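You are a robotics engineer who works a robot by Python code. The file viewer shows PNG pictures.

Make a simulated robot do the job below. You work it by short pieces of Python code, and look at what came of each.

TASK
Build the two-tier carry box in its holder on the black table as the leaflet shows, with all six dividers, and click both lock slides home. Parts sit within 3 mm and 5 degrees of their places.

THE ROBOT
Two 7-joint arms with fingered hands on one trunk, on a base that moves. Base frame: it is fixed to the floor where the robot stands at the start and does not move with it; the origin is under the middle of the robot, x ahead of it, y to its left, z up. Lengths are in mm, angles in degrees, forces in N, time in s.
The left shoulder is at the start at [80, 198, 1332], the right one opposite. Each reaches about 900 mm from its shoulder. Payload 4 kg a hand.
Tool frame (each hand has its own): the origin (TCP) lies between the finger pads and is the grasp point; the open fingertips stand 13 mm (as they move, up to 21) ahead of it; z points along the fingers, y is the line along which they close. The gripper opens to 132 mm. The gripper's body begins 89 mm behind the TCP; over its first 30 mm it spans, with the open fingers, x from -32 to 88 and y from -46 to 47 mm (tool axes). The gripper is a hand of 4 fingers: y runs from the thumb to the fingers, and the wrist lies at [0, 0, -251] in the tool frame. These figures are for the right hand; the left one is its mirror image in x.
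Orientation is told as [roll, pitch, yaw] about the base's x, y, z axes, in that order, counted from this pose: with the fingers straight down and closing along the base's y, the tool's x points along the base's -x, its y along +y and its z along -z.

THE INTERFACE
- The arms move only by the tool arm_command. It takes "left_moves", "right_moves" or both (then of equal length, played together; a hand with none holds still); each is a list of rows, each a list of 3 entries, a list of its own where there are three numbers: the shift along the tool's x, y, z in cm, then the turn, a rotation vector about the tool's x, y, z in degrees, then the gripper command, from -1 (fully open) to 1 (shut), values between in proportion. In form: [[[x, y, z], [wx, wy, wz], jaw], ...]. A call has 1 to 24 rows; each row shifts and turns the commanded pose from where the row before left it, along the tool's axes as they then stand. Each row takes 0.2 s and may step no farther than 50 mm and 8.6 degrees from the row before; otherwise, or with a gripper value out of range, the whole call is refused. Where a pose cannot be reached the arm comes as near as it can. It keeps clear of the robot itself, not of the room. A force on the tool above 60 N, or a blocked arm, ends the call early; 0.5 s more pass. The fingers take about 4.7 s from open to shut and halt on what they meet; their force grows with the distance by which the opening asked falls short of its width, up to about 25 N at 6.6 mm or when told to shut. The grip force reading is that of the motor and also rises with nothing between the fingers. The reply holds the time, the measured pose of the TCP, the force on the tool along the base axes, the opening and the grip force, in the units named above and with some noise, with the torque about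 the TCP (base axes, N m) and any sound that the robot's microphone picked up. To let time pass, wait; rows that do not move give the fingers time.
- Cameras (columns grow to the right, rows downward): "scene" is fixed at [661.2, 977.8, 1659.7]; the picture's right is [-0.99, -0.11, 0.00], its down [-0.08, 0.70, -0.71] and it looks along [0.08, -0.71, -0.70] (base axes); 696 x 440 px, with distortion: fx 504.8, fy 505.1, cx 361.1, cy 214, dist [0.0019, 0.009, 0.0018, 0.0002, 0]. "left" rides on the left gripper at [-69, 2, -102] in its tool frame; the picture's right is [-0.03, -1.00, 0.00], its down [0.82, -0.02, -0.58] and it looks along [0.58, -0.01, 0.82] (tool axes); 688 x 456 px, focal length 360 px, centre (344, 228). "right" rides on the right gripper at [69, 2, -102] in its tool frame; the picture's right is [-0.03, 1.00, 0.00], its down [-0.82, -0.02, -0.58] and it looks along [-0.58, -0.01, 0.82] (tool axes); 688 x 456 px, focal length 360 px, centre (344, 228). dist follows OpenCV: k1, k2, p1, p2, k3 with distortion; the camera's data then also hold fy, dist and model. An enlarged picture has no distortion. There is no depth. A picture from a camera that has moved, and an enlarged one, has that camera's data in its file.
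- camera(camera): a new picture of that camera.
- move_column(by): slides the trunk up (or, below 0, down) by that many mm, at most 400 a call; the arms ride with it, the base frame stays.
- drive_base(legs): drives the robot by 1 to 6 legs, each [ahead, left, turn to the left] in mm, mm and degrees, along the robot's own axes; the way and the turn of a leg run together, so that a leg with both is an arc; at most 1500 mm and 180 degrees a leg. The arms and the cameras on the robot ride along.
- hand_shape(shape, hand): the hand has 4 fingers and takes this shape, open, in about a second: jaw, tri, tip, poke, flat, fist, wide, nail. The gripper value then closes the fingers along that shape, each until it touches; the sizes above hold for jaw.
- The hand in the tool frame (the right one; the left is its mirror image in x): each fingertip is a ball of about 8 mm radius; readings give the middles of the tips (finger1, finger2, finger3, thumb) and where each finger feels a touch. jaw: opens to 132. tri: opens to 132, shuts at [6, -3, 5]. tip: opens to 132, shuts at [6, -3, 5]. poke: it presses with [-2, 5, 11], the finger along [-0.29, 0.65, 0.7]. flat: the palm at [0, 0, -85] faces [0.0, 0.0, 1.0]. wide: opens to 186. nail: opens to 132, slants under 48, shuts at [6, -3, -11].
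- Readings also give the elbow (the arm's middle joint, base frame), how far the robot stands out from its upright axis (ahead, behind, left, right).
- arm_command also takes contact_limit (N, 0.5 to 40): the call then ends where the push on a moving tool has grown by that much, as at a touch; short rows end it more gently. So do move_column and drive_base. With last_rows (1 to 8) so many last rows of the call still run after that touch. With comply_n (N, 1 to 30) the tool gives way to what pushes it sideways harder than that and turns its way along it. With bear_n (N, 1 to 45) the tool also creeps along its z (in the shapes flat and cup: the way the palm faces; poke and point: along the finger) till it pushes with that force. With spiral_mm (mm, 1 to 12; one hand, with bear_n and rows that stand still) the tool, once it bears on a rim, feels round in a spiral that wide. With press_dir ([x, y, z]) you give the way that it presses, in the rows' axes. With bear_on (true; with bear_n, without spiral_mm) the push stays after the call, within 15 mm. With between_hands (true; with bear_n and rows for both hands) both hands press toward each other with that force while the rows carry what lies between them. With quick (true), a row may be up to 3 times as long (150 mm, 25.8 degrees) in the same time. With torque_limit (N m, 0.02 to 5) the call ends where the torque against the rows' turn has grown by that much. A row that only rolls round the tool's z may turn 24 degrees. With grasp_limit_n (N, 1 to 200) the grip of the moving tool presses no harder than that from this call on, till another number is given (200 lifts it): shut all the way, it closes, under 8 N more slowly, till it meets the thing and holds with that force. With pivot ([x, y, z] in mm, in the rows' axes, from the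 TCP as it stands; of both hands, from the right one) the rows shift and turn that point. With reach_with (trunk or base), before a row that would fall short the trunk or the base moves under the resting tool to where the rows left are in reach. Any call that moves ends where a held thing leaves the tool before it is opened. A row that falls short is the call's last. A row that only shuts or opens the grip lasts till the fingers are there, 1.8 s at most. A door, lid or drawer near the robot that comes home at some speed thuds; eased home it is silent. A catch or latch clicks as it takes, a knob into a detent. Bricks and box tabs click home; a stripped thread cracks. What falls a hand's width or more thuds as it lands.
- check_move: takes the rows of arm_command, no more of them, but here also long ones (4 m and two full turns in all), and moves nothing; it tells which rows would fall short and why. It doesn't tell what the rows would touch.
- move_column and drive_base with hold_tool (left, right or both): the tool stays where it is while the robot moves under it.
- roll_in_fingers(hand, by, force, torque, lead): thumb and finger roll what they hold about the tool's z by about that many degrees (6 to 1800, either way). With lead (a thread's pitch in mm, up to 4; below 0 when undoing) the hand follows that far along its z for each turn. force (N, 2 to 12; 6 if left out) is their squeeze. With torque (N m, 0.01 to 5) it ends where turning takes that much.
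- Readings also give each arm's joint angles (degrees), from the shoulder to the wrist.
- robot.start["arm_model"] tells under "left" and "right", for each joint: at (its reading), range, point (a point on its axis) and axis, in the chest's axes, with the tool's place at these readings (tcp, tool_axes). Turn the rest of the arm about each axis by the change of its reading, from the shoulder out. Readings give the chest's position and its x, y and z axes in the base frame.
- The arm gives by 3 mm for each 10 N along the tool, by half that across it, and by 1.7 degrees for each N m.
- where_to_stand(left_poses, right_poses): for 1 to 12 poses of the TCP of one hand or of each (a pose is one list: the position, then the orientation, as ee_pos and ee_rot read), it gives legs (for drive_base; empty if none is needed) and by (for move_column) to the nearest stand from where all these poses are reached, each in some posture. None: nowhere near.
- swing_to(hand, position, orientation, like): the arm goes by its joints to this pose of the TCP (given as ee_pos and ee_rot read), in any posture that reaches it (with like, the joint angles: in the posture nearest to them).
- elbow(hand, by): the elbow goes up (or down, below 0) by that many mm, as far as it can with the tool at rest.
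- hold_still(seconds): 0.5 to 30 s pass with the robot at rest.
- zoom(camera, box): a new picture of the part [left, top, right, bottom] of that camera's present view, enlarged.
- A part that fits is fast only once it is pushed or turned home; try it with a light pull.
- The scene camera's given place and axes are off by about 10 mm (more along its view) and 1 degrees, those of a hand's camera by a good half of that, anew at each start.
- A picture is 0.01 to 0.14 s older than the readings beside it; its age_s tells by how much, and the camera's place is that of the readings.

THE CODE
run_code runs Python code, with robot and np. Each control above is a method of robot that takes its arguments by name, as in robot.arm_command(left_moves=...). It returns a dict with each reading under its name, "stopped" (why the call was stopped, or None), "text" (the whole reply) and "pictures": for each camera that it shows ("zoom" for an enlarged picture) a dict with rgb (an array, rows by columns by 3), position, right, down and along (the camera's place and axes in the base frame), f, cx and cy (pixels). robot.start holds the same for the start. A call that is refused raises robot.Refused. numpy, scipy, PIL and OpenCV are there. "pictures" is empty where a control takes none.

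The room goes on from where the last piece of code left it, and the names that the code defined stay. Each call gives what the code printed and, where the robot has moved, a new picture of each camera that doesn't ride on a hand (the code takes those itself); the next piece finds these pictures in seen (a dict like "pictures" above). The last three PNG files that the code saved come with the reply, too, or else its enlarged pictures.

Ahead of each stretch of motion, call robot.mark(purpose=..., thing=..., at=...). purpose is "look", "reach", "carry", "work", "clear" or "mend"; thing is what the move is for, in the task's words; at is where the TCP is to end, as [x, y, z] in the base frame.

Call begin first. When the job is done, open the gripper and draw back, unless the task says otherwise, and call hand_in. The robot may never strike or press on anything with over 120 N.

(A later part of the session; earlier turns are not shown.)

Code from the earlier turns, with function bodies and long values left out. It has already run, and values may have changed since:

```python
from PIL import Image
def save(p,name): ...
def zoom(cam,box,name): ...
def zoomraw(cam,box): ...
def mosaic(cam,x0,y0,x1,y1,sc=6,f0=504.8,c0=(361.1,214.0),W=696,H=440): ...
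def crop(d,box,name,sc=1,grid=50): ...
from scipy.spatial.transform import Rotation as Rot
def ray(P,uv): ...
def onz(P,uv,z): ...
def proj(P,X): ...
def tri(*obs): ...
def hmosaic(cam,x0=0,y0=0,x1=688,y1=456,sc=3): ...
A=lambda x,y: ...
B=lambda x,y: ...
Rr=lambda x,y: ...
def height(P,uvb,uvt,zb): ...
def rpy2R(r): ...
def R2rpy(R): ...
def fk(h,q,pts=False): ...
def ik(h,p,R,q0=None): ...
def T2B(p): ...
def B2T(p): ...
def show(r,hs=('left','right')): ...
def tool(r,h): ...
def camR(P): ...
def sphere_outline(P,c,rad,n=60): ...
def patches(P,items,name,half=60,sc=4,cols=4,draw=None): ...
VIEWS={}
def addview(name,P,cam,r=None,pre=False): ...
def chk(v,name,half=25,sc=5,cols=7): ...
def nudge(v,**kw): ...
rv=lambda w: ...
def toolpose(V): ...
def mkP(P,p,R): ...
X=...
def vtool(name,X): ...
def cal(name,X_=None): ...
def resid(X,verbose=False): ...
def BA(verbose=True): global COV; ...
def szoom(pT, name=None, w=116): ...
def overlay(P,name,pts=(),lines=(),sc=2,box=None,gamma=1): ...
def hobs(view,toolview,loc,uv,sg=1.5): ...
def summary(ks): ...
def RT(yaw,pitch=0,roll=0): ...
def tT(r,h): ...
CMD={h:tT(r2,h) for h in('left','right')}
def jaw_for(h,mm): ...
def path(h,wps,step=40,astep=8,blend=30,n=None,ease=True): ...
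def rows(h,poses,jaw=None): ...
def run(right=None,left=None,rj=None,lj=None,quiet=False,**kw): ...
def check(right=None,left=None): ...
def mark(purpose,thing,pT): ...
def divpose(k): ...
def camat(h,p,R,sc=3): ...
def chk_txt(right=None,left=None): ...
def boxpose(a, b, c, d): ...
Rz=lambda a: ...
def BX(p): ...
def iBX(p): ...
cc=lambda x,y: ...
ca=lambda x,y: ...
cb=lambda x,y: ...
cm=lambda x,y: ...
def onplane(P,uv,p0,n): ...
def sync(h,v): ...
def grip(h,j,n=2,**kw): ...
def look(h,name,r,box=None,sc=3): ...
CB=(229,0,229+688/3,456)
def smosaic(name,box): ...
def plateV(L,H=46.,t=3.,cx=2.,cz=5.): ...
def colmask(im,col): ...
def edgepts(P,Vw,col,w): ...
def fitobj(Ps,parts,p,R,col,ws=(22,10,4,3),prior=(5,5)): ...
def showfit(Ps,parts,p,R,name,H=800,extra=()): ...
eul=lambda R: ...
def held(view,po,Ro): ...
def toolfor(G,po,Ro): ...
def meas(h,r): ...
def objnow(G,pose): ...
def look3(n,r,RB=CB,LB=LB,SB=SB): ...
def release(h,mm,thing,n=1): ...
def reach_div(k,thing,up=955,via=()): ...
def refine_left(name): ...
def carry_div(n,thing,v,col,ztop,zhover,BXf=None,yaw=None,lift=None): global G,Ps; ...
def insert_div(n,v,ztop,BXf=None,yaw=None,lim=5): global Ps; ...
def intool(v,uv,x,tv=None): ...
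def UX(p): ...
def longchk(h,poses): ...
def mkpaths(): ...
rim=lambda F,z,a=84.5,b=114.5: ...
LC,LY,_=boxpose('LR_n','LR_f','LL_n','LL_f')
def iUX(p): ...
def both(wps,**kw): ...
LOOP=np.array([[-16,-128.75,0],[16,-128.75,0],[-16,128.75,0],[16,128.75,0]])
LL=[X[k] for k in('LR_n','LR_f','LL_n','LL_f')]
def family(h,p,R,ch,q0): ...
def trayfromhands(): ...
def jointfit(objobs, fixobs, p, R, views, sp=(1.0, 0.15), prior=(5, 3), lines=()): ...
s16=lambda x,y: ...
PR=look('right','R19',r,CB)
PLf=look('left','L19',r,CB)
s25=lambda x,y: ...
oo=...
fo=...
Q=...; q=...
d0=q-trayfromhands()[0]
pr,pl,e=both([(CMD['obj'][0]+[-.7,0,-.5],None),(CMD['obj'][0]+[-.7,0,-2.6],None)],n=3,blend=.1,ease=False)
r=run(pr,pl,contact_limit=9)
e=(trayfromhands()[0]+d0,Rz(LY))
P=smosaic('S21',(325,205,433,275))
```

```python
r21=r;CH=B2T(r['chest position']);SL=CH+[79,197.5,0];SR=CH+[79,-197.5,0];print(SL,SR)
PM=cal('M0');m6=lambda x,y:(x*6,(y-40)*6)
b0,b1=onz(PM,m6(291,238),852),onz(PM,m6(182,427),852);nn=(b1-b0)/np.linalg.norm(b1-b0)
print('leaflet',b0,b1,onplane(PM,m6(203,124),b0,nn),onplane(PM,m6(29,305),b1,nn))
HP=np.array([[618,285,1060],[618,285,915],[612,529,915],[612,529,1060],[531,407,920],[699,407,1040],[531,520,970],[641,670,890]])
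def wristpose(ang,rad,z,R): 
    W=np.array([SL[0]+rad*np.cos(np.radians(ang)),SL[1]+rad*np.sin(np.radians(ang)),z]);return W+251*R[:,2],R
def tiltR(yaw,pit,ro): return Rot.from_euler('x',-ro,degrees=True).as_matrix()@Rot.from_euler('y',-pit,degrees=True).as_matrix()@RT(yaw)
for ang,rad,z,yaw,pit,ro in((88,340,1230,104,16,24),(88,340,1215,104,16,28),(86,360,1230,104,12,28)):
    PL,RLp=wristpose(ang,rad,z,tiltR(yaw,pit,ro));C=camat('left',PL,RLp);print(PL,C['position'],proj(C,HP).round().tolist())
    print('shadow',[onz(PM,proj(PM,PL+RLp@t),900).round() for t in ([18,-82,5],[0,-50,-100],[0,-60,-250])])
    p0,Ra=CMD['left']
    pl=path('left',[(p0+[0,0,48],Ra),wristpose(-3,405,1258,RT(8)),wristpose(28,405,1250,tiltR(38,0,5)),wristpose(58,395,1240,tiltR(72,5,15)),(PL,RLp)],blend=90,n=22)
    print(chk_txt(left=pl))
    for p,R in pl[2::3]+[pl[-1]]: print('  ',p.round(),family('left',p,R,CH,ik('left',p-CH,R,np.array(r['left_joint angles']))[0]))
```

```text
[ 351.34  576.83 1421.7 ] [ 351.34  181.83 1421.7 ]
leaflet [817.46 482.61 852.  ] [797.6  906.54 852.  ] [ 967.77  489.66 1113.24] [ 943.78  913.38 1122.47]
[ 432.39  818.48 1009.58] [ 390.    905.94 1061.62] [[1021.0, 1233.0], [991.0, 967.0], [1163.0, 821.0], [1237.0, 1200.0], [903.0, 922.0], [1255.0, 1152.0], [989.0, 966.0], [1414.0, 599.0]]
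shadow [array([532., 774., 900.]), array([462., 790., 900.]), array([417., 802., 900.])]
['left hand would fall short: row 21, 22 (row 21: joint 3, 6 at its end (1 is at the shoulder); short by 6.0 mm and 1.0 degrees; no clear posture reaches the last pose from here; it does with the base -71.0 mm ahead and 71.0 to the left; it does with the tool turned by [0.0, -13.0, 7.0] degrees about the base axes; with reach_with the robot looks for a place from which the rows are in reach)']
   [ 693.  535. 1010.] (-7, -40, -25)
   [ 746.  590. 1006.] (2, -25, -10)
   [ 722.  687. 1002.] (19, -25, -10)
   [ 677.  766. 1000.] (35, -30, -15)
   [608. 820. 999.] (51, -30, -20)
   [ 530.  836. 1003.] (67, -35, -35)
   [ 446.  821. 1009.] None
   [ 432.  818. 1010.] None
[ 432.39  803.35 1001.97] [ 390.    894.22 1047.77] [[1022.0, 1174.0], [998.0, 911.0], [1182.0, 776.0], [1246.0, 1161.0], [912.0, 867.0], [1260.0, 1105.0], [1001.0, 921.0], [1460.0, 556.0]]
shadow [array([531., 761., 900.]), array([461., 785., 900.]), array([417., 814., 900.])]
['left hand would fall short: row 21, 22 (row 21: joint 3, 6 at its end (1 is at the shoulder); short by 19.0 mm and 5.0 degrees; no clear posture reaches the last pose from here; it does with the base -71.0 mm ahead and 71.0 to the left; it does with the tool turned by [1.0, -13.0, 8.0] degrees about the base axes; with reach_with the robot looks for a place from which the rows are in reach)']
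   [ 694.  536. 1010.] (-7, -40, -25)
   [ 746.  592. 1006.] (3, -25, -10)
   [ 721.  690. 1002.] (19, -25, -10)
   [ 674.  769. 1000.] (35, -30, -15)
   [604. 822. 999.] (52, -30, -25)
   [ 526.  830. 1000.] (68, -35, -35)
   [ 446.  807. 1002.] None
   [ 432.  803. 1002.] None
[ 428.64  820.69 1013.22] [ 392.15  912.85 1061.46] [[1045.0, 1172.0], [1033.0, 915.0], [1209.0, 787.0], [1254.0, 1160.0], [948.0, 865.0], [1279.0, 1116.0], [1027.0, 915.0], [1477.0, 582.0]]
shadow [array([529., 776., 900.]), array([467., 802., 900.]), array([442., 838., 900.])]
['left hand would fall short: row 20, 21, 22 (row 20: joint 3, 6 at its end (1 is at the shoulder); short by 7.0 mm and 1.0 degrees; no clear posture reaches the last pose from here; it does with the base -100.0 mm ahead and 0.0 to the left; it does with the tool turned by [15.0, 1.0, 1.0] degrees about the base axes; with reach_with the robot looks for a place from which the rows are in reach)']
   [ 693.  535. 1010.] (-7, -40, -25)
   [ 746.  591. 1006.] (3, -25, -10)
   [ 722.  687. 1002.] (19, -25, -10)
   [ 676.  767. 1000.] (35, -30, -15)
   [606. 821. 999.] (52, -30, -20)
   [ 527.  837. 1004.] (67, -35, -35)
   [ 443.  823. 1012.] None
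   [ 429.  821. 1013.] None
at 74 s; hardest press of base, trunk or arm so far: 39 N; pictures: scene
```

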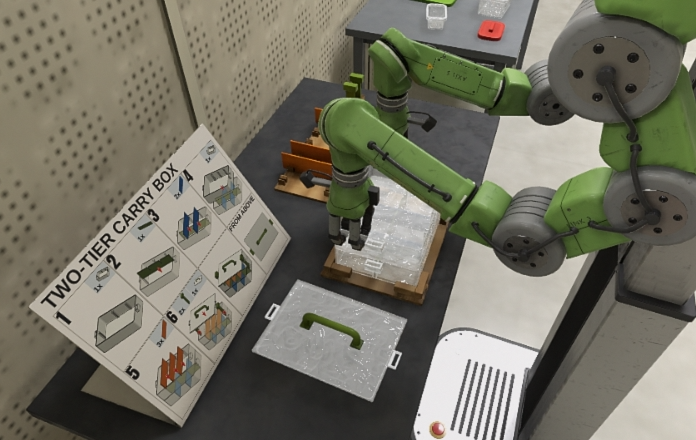

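```python
PL,RLp=wristpose(90,335,1226,tiltR(104,20,20))
gp,gy=divpose('o1');g=np.array([gp[0],gp[1],896])-Rz(gy)[:,1]*1.0;Rg=RT(gy+.3)
def mkpaths():
    p0,Ra=CMD['left']
    pl=path('left',[(p0+[0,0,52],Ra),wristpose(-4,410,1262,RT(8)),wristpose(28,412,1250,tiltR(38,0,3)),wristpose(60,405,1240,tiltR(72,5,11)),(PL,RLp)],blend=90,n=22)
    p0,Ra=CMD['right']
    pr=path('right',[(p0+[0,0,50],Ra),(np.r_[760,g[1],1008],Rg),(np.r_[g[:2],965],Rg),(np.r_[g[:2],926],Rg)],blend=25,n=22)
    return pr,pl
t=chk_txt(*mkpaths());print(t);assert t==['every row is in reach']
mark('clear','upper tray',CMD['right'][0]+[0,0,50])
r=run([CMD['right']],[CMD['left']],rj=jaw_for('right',18),lj=jaw_for('left',18))
assert r['left_opening']>12 and r['right_opening']>12 and not r.get('left_touch') and not r.get('right_touch')
CMD['right']=meas('right',r);CMD['left']=meas('left',r)
pr,pl=mkpaths();print([p.round() for p,_ in pl[:4]])
mark('reach','first orange divider',g)
r=run(pr,pl,lj=[jaw_for('left',18)]*2+[-1]*20);assert not r['stopped']
CMD['right']=meas('right',r)
r=run(path('right',[(g,Rg)],n=3));CMD['right']=meas('right',r)
P=look('right','R22',r,CB);save(P,'a.png')
SB=(330,125,462,290)
P=smosaic('S22',SB);UL=BX(LOOP+[0,0,972.6]);RIBS=np.array([[s*82.7,v+d,-4.3] for s in(1,-1) for v in(-56,0,56) for d in(-4.7,4.7)])
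overlay(P,'b.png',pts=proj(P,np.vstack([LL,UL,BX(RIBS+[0,0,972.6])])),sc=1.6)
LB=(240,228,240+688/3,456)
P=look('left','L22',r,LB,sc=6);overlay(P,'c.png',pts=proj(P,np.vstack([LL,UL,BX(RIBS+[0,0,972.6])])),sc=1.3)
```

```text
['every row is in reach']
right err [1.19 0.31 0.4 ] [-0.24  0.35 -0.02]
left err [ 0.44  0.93 -0.32] [-0.09  0.09  0.  ]
t 76.0 stopped None base [348.3, 306.2, -13.1] chest [352.3, 306.3, 1420.1]
right T [664.94 297.75 962.4 ] rot [-0.5, 1.0, -11.8] F [-0.4, -0.1, -0.3] M [0.02, -0.03, -0.01] open 17.6 gf 0.1 q [-20.5, -26.8, 56.1, 80.8, 122.5, 144.5, 51.7]
left T [658.35 525.14 963.1 ] rot [-0.6, 1.0, -11.8] F [-0.3, 0.5, 0.9] M [0.02, -0.01, -0.01] open 18.2 gf 0.1 q [-9.2, -33.8, 60.5, 82.6, 124.9, 142.6, -135.0]
{'left_mean force': [0.06, -0.06, -0.03], 'right_mean force': [-0.02, 0.34, 0.45], "left joints allow a turn about the tool's z of": [50.0, -320.0], "right joints allow a turn about the tool's z of": [130.0, -240.0], 'hardest press of base, trunk or arm so far': '39 N', 'stops so far': 1}
[array([658., 524., 982.]), array([ 665.,  525., 1010.]), array([ 694.,  532., 1014.]), array([ 726.,  542., 1012.])]
right err [-1.31  1.24 -1.7 ] [ 0.1  -0.1  -0.11]
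left err [-1.22  1.37 -2.36] [ 0.07  0.06 -0.05]
t 80.9 stopped None base [348.3, 306.2, -13.1] chest [353.6, 307.0, 1426.2]
right T [852.95 285.27 924.3 ] rot [0.1, -0.1, -11.4] F [-0.1, 0.9, 0.4] M [0.0, 0.01, -0.02] open 18.2 gf 0.1 q [-11.5, 18.7, 29.1, 48.3, 140.3, 118.1, 59.8]
left T [ 435.97  832.52 1002.  ] rot [-14.5, 24.1, 91.1] F [-0.6, -0.5, -0.2] M [0.0, -0.02, 0.03] open 132.2 gf 0.0 q [90.6, -42.7, 86.7, 56.1, 127.5, 165.0, -140.7]
{"left joints allow a turn about the tool's z of": [40.0, -310.0], "right joints allow a turn about the tool's z of": [110.0, -240.0], 'hardest press of base, trunk or arm so far': '39 N', 'stops so far': 1}
right err [-0.54 -1.15 -1.  ] [ 0.1  -0.1  -0.11]
t 81.9 stopped None base [348.3, 306.2, -13.1] chest [353.8, 307.0, 1426.2]
right T [853.72 282.89 895.  ] rot [0.1, -0.1, -11.4] F [0.0, -0.6, -0.2] M [0.01, 0.01, 0.0] open 18.2 gf 0.0 q [-11.3, 21.0, 24.1, 46.4, 143.9, 111.4, 63.2]
{"right joints allow a turn about the tool's z of": [110.0, -240.0], 'hardest press of base, trunk or arm so far': '39 N', 'stops so far': 1}
at 82 s; hardest press of base, trunk or arm so far: 39 N; pictures: scene, a.png, b.png, c.png
```

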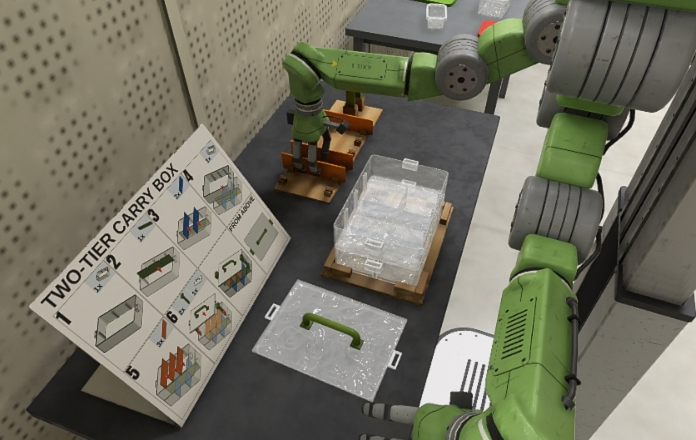

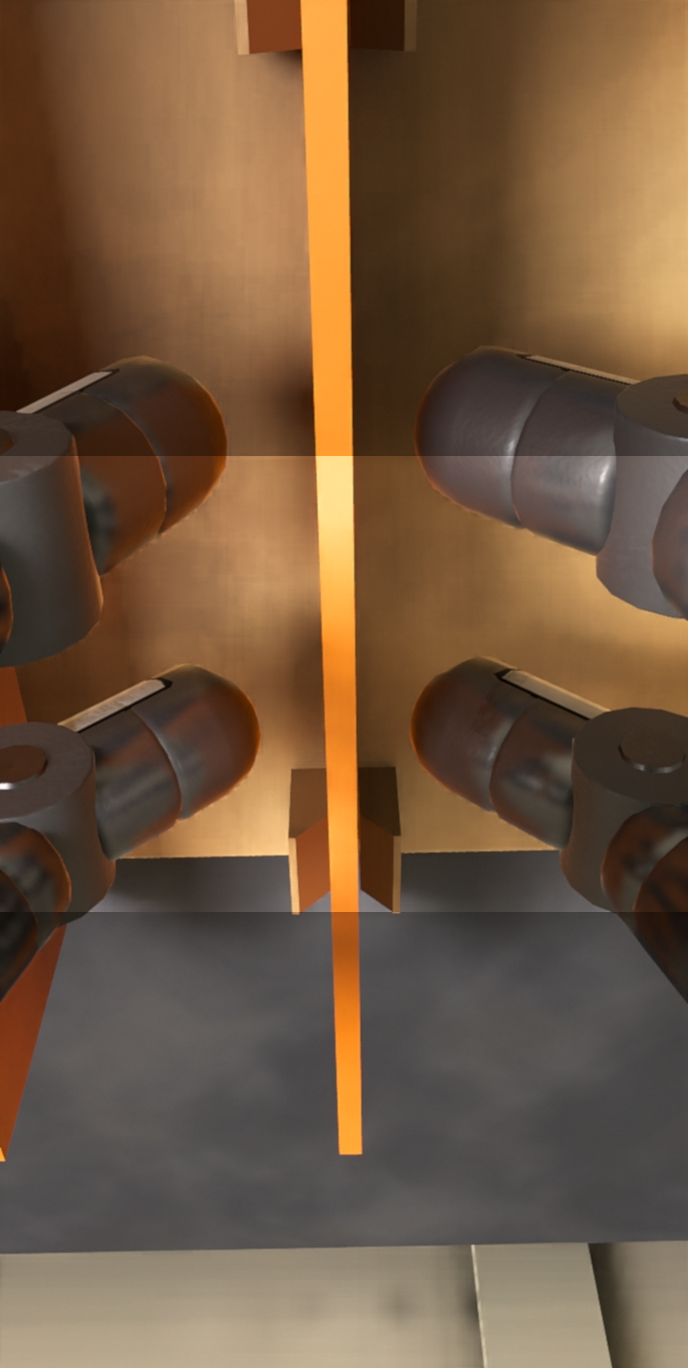

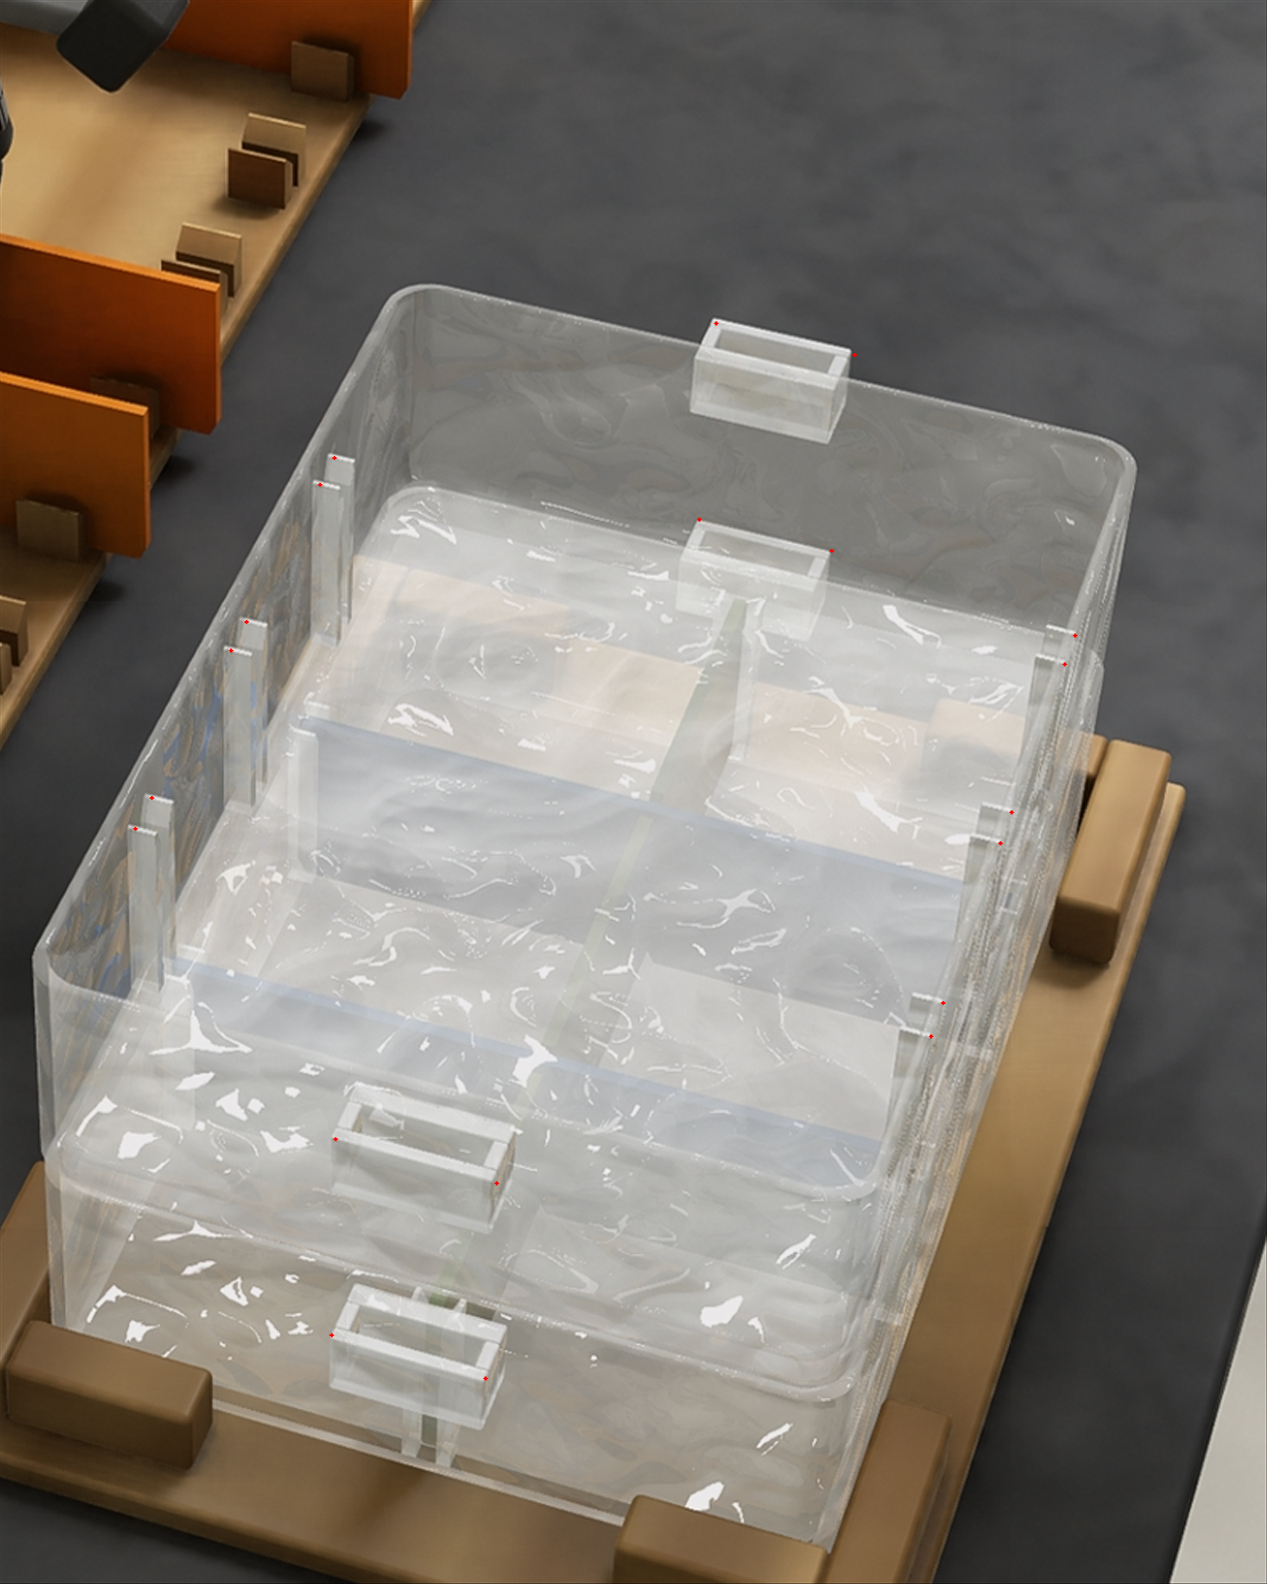

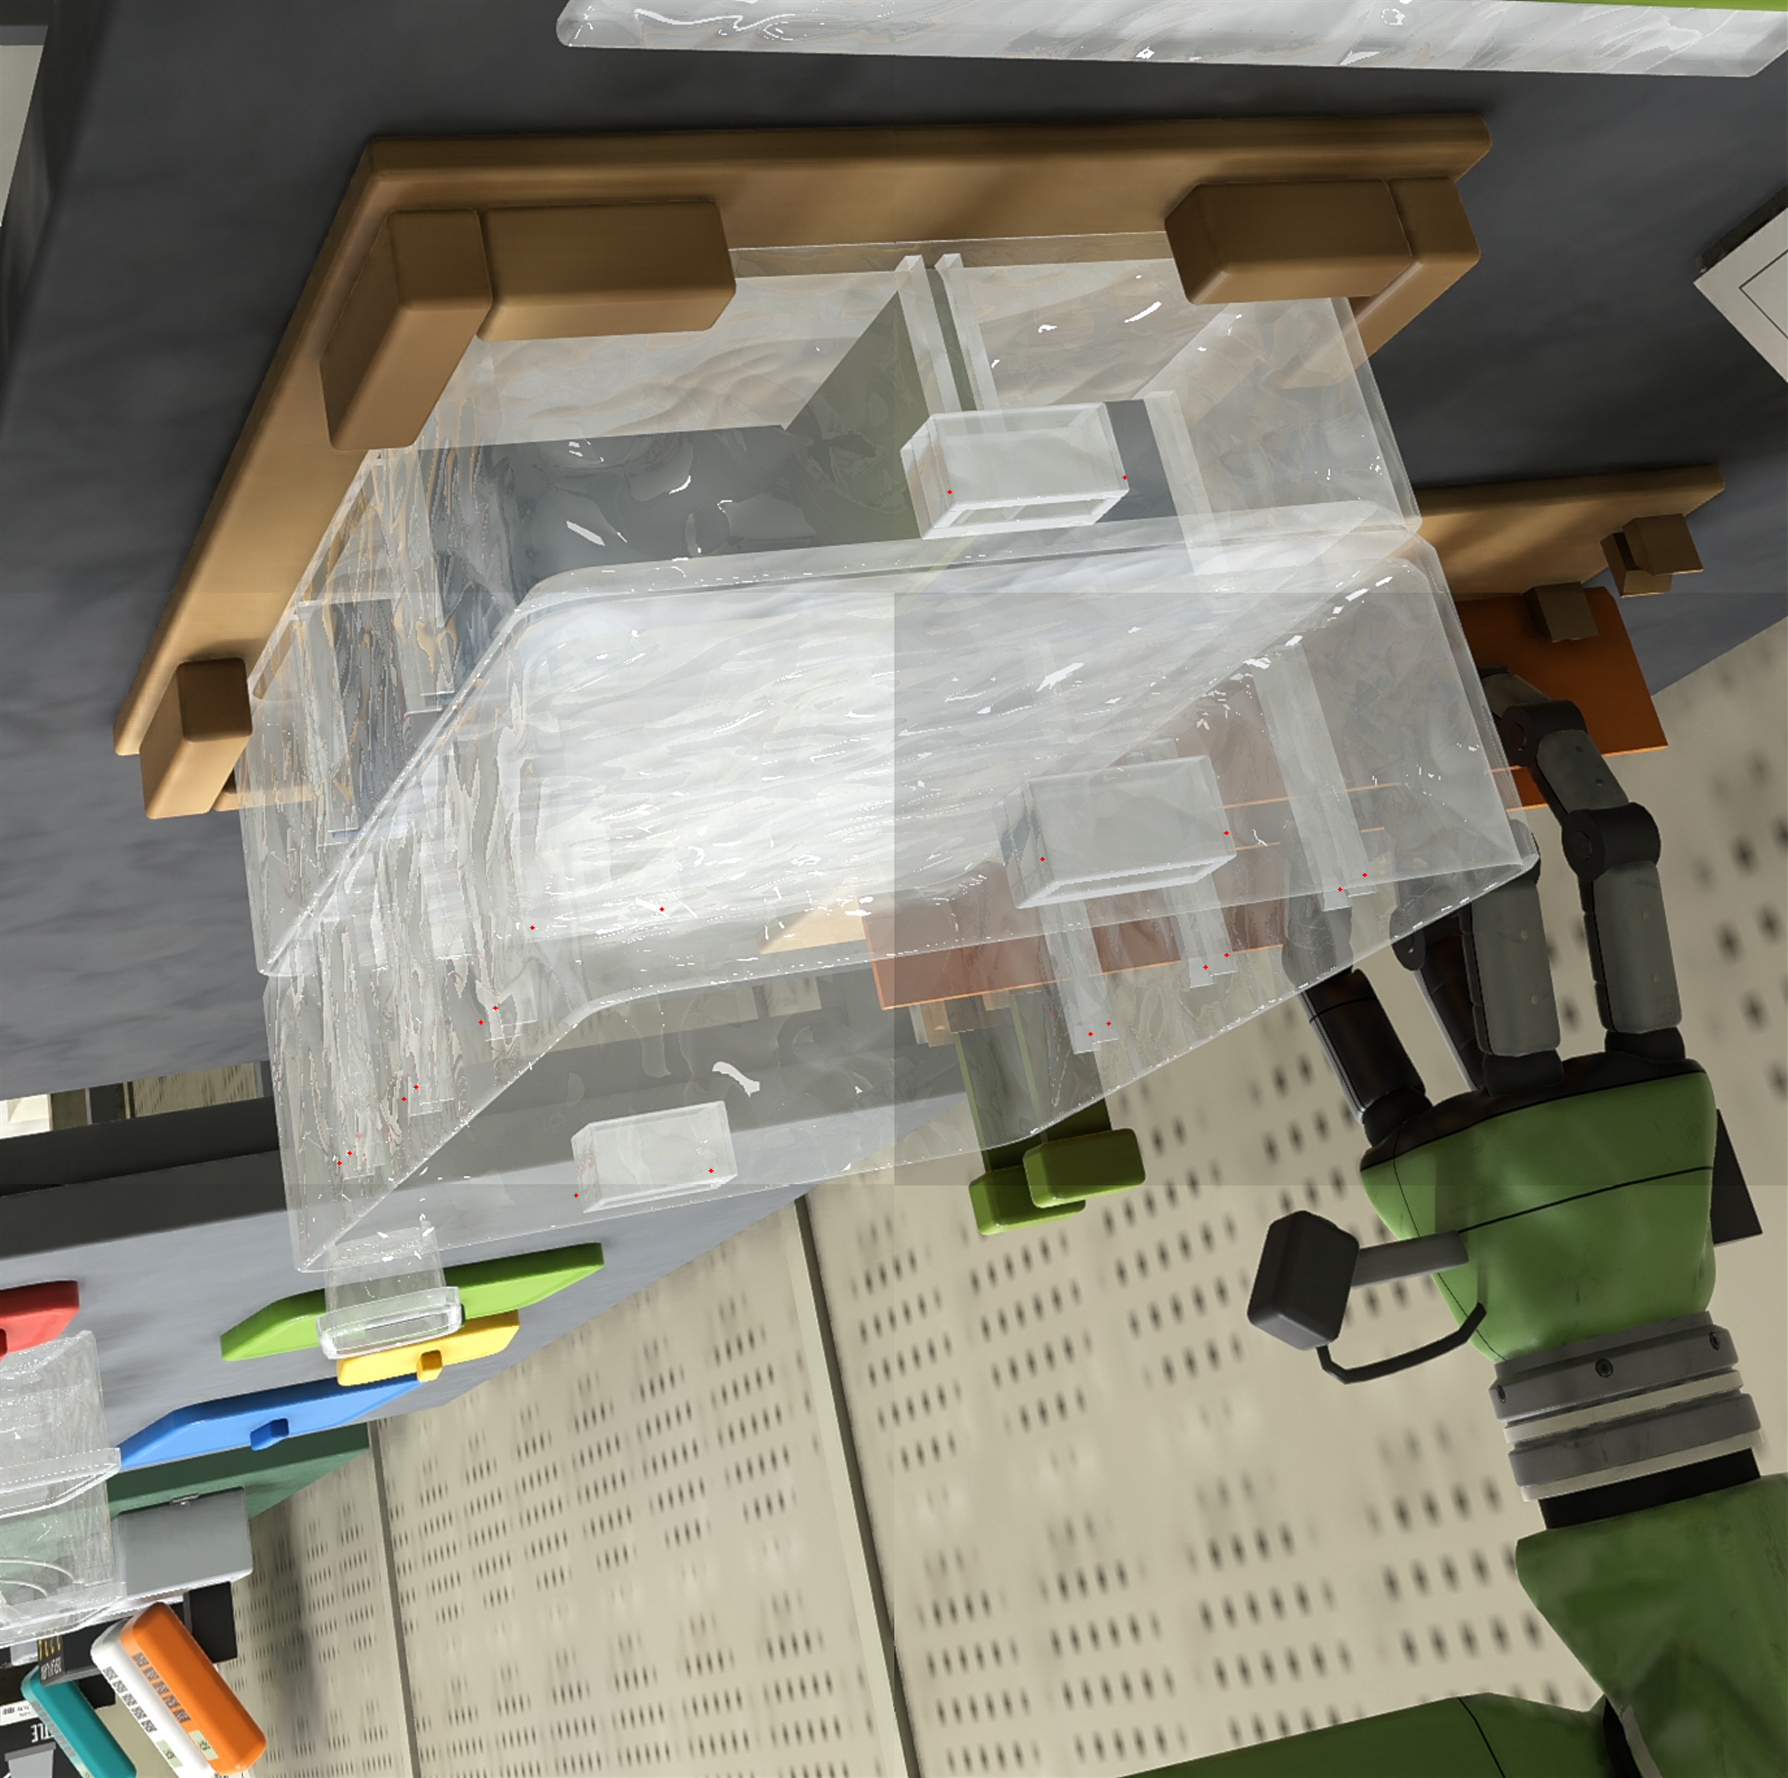

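```python
s13=lambda x,y:np.array([x,y])/1.3
oo=[('S22',LOOP[1],s16(715,318)),('S22',LOOP[0],s16(853,350)),('S22',LOOP[3],s16(333,1138)),('S22',LOOP[2],s16(496,1182)),('S22',(82.7,-60.7,-4.3),s16(331,454)),('S22',(82.7,60.7,-4.3),s16(130,826)),('S22',(-82.7,60.7,-4.3),s16(931,1036)),('S22',(-82.7,-60.7,-4.3),s16(1075,632)),
 ('L22',LOOP[2],s13(1049,877)),('L22',LOOP[3],s13(1236,850)),('L22',LOOP[0],s13(583,1212)),('L22',(82.7,60.7,-4.3),s13(1375,891)),('L22',(82.7,4.7,-4.3),s13(1236,971)),('L22',(82.7,-51.3,-4.3),s13(1118,1040))]
fo=[('L22',X['LL_n'],s13(953,507)),('L22',X['LL_f'],s13(1130,491)),('L22',X['o1_f'],s13(1667,745)),('L22',X['o3_n'],s13(885,1008))]
Image.fromarray(np.vstack([np.hstack([patches(cal(v),[(i+k,uv)],None,20,5,1) for i,(v,_,uv) in enumerate((oo+fo)[k:k+9])]) for k in(0,9)])).save('a.png')
q,Q,Xx=jointfit(oo,fo,BX([0,0,972.6]),Rz(LY),['L22'],sp=(1.5,.3))
print(iBX(q),eul(Rz(LY).T@Q))
```

```text
res [-0.9  0.6 -0.6  0.4  0.4  0.3 -0.6  0.5  0.3  0.1  1.7  0.4 -1.  -0.7 -1.2  0.2  1.3 -0.2 -0.7  0.2  0.3  0.5 -0.9  0.4 -0.5  0.5 -0.7  0.1  0.9
 -0.9 -0.5 -0.2  0.6 -0.5  0.2 -0.1]
view corr [[-0.52  0.51 -1.94  0.06 -0.02 -0.01]] sd [0.15 0.31 0.27 0.06 0.11 0.05]
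[  0.29   0.53 973.61] [-0.18 -0.13  0.08]
at 82 s; hardest press of base, trunk or arm so far: 39 N; pictures: a.png
```

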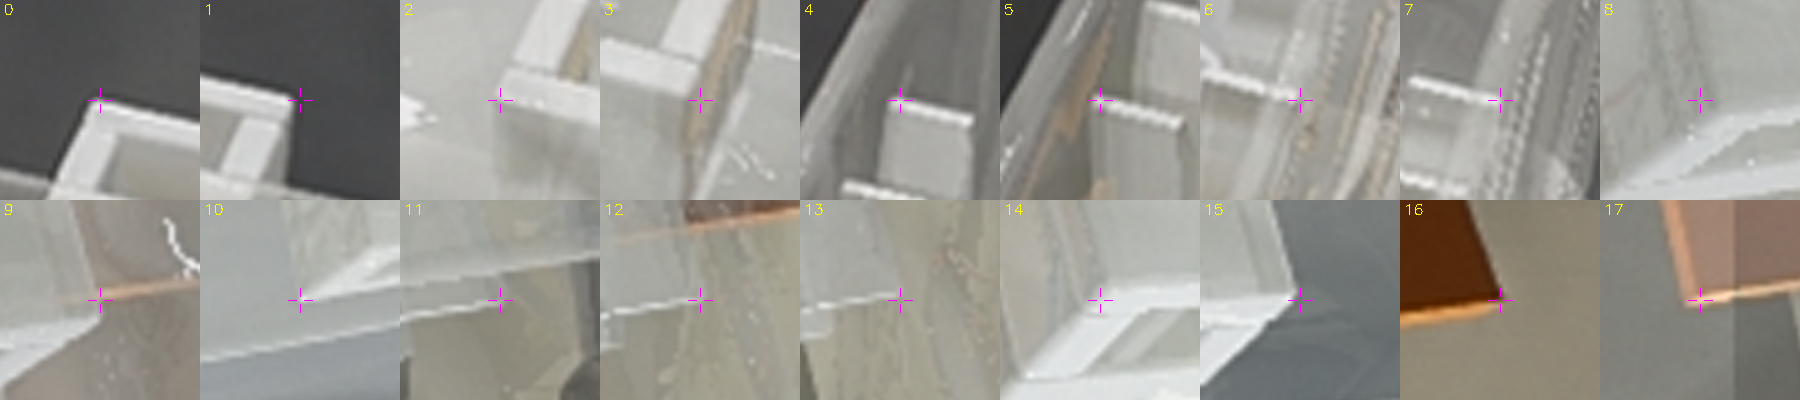

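```python
TC,TY=q.copy(),eul(Q)[2]
def TX(p): return np.array(p,float)@Rz(TY).T+[TC[0],TC[1],0]
P6=cal('L22',Xx);LBIAS=Xx['v_L22'].copy()
LM=[(s13(372,143),850),(s13(390,215),860),(s13(485,300),878),(s13(735,288),878),(s13(1168,215),860),(s13(1485,120),850),(s13(1478,255),878),(s13(335,445),878),(s13(118,748),860),(s13(150,815),878),(s13(245,662),860)]
LM3=[onz(P6,uv,z) for uv,z in LM]
_look=look
def look(h,name,r,box=None,sc=3):
    P=_look(h,name,r,box,sc)
    if h=='left':
        p,R=VIEWS[name]['tp'];VIEWS[name]['tp']=(p+LBIAS[:3],rv(LBIAS[3:])@R)
    return cal(name)
SB=(345,130,453,260)
carry_div(23,'first orange divider',-56,'o',968.6,1024,TX,TY)
```

```text
grip 0.0 25.1 [[17.9, 1.3, 4.6], [-18.1, 1.1, 5.1], [-17.7, -1.9, 4.9], [16.9, -2.0, 4.1]] [0.5, -0.3, -0.6]
right err [-1.93 -0.21  1.  ] [-0.11  0.2   0.17]
t 86.9 stopped None base [348.3, 306.2, -13.1] chest [353.3, 306.6, 1426.7]
right T [ 615.21  352.48 1025.  ] rot [-0.1, 0.2, -11.3] F [-0.1, 0.3, -0.3] M [-0.01, 0.03, 0.01] open 0.0 gf 25.1 q [-32.8, -35.4, 69.3, 83.2, 108.7, 160.9, 49.5]
{'right_touch': [[17.4, 1.0, 4.6], [-18.2, 1.2, 5.3], [-17.7, -2.8, 5.2], [18.0, -1.6, 3.6]], "right joints allow a turn about the tool's z of": [120.0, -240.0], 'hardest press of base, trunk or arm so far': '39 N', 'stops so far': 1}
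left refined 11 [ 0.42 -0.61  0.51 -0.   -0.03  0.03] res 0.17
n [83, 118, 93] med res 0.57 dx [-0.5  -1.43  1.69 -0.74  0.22 -0.38]
obj [  -1.88  -58.03 1035.57] [-0.86  0.4   0.06] in tool [  0.55  -0.41 -11.18] [-0.73  0.25 -0.38]
at 87 s; hardest press of base, trunk or arm so far: 39 N; pictures: scene, a.png
```

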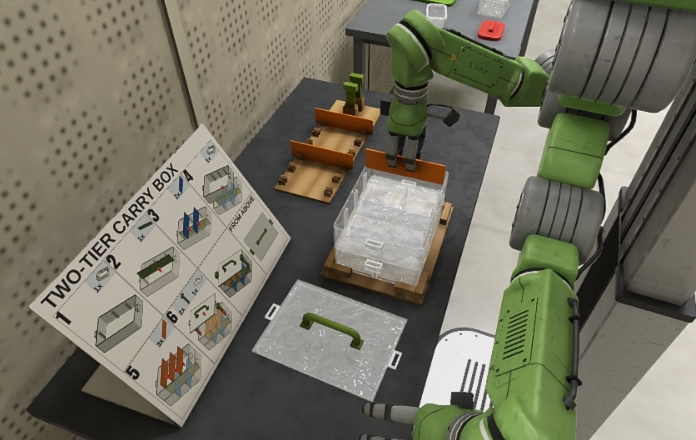

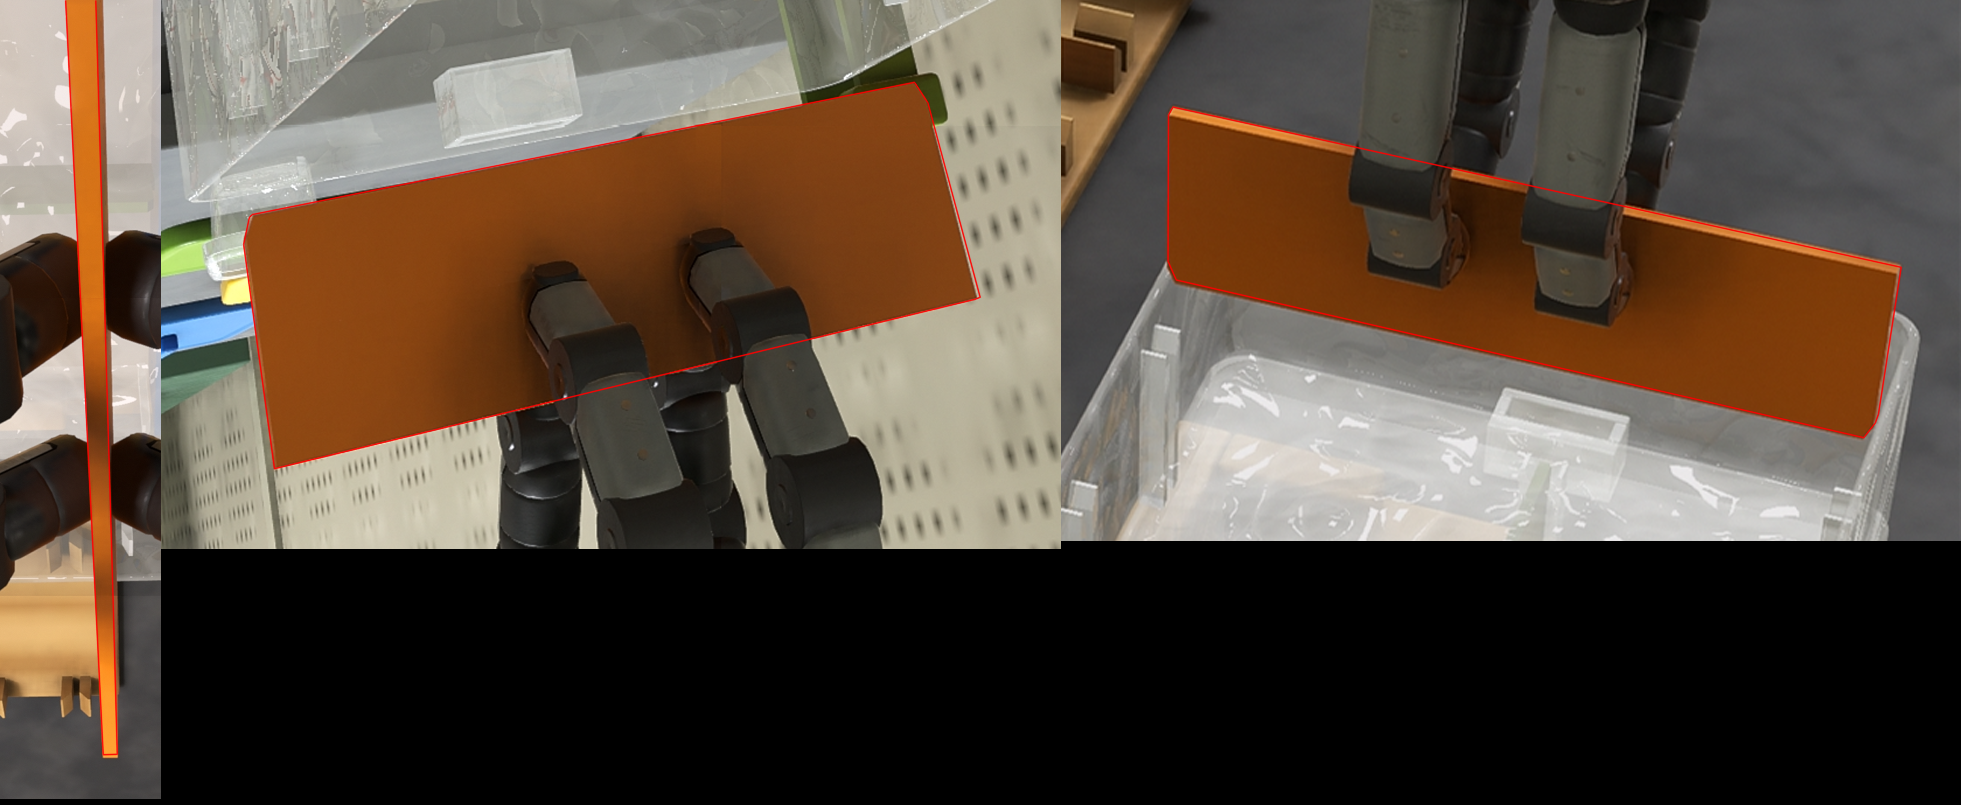

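```python
insert_div(24,-56,968.6,TX,TY)
```

```text
obj [   0.71  -55.99 1026.5 ] [-0.23  0.    0.18] [-0.3, -0.5, -0.6]
right err [-1.45 -0.92  1.38] [ 0.38 -0.14  0.1 ]
t 90.9 stopped None base [348.3, 306.2, -13.1] chest [352.3, 306.8, 1425.7]
right T [616.24 353.34 957.6 ] rot [1.1, -0.4, -11.3] F [0.6, -0.3, -0.3] M [-0.02, 0.02, 0.01] open 0.0 gf 25.3 q [-32.2, -30.4, 52.4, 88.0, 126.8, 140.0, 66.5]
{'right_touch': [[18.0, 0.9, 4.9], [-17.4, 1.1, 4.8], [-18.1, -2.2, 5.0], [17.6, -1.7, 3.7]], "right joints allow a turn about the tool's z of": [120.0, -250.0], 'hardest press of base, trunk or arm so far': '39 N', 'stops so far': 1}
obj [ -1.04 -57.61 969.01] [ 0.32 -0.24  0.11]
at 91 s; hardest press of base, trunk or arm so far: 39 N; pictures: scene, a.png
```

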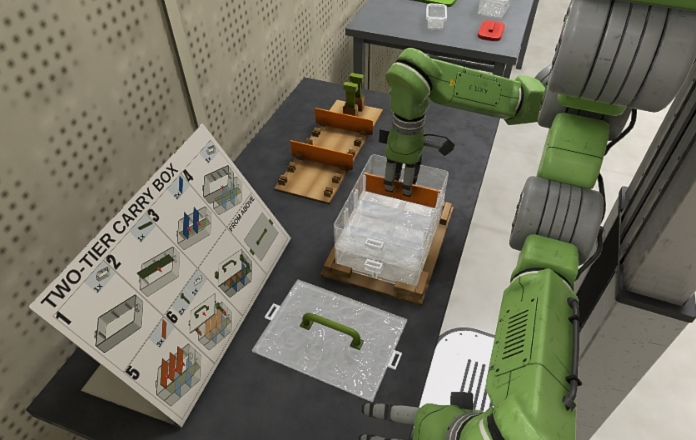

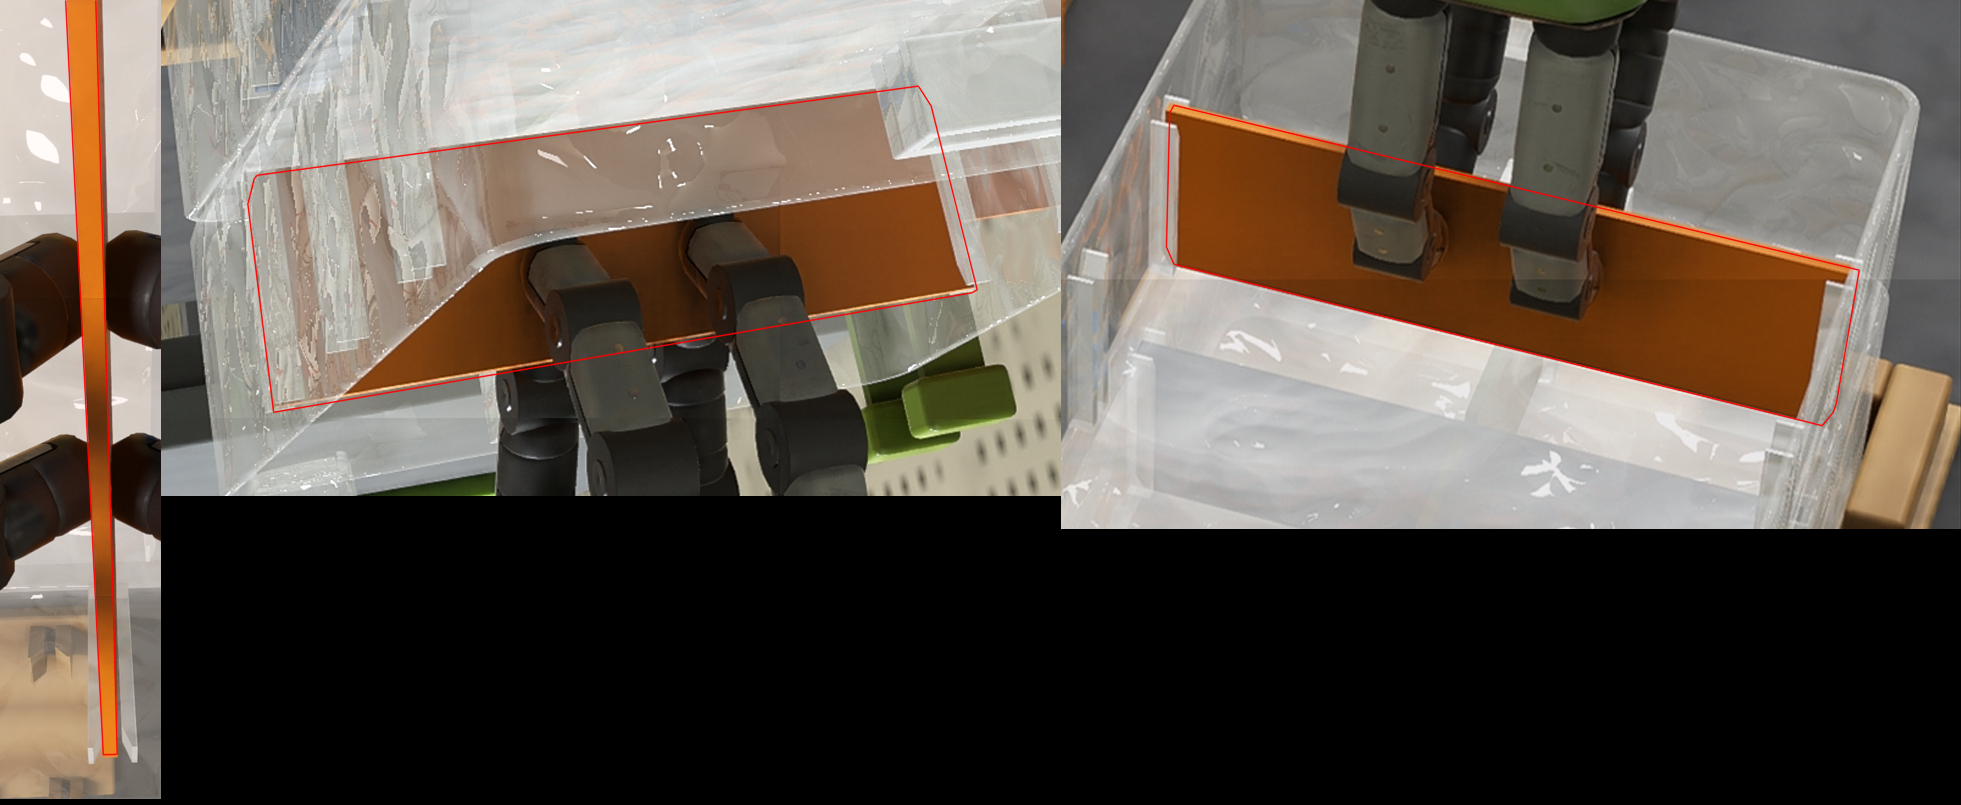

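```python
r=release('right',18,'first orange divider');assert r['right_opening']>12
r=reach_div('o2','second orange divider',up=1012,via=[np.array([760,280,1008.])])
assert np.abs(r['right_force']).max()<2.5 and not r.get('right_touch')
carry_div(25,'second orange divider',0,'o',968.6,1024,TX,TY)
```

```text
open 19.8 [0.1, 0.0, 0.6] None
right err [ 0.24 -0.97 -1.8 ] [0.19 0.41 0.15]
t 95.0 stopped None base [348.3, 306.2, -13.1] chest [355.0, 306.6, 1425.6]
right T [855.6  233.19 924.2 ] rot [0.2, 0.4, -11.3] F [-0.3, 0.7, -0.9] M [0.03, -0.01, 0.01] open 19.3 gf 0.1 q [-5.7, 17.4, 30.2, 48.5, 139.9, 118.9, 53.5]
{"right joints allow a turn about the tool's z of": [120.0, -230.0], 'hardest press of base, trunk or arm so far': '39 N', 'stops so far': 1}
right err [ 0.42 -0.41  0.5 ] [-0.2  -0.11 -0.25]
t 96.0 stopped None base [348.3, 306.2, -13.1] chest [355.4, 306.5, 1425.6]
right T [855.78 233.74 896.5 ] rot [-0.2, -0.1, -11.7] F [-0.3, 0.6, 0.4] M [-0.02, 0.02, -0.01] open 19.3 gf 0.0 q [-6.0, 18.8, 25.7, 47.7, 143.1, 112.3, 57.9]
{"right joints allow a turn about the tool's z of": [110.0, -240.0], 'hardest press of base, trunk or arm so far': '39 N', 'stops so far': 1}
off [ 0.62 -0.1   0.14]
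grip 0.3 24.8 [[18.1, 3.2, 4.5], [-17.8, 1.7, 3.6], [-17.6, -1.0, 3.5], [18.3, -0.8, 3.4]] [0.6, -1.4, -0.2]
right err [0.1  1.07 1.7 ] [-0.09 -0.2   0.07]
t 101.2 stopped None base [348.3, 306.2, -13.1] chest [352.8, 306.9, 1425.9]
right T [ 615.75  409.74 1025.7 ] rot [-0.1, -0.2, -11.4] F [0.5, 0.6, 0.4] M [-0.02, 0.0, 0.02] open 0.0 gf 24.3 q [-40.8, -25.7, 64.7, 78.8, 107.0, 162.5, 56.0]
{'right_touch': [[17.8, 2.4, 4.2], [-17.7, 1.5, 4.3], [-18.2, -1.5, 3.6], [17.7, -0.9, 3.7]], "right joints allow a turn about the tool's z of": [110.0, -250.0], 'hardest press of base, trunk or arm so far': '39 N', 'stops so far': 1}
left refined 11 [ 0.28 -0.53  0.69  0.06 -0.05  0.07] res 0.21
n [21, 114, 41] med res 0.41 dx [-1.19  0.29 -0.32 -4.32 -0.27 -0.5 ]
obj [  -0.33    1.96 1034.76] [-4.38 -0.35 -0.12] in tool [ 1.18  1.32 -9.19] [-4.33 -0.15 -0.48]
at 101 s; hardest press of base, trunk or arm so far: 39 N; pictures: scene, a.png
```

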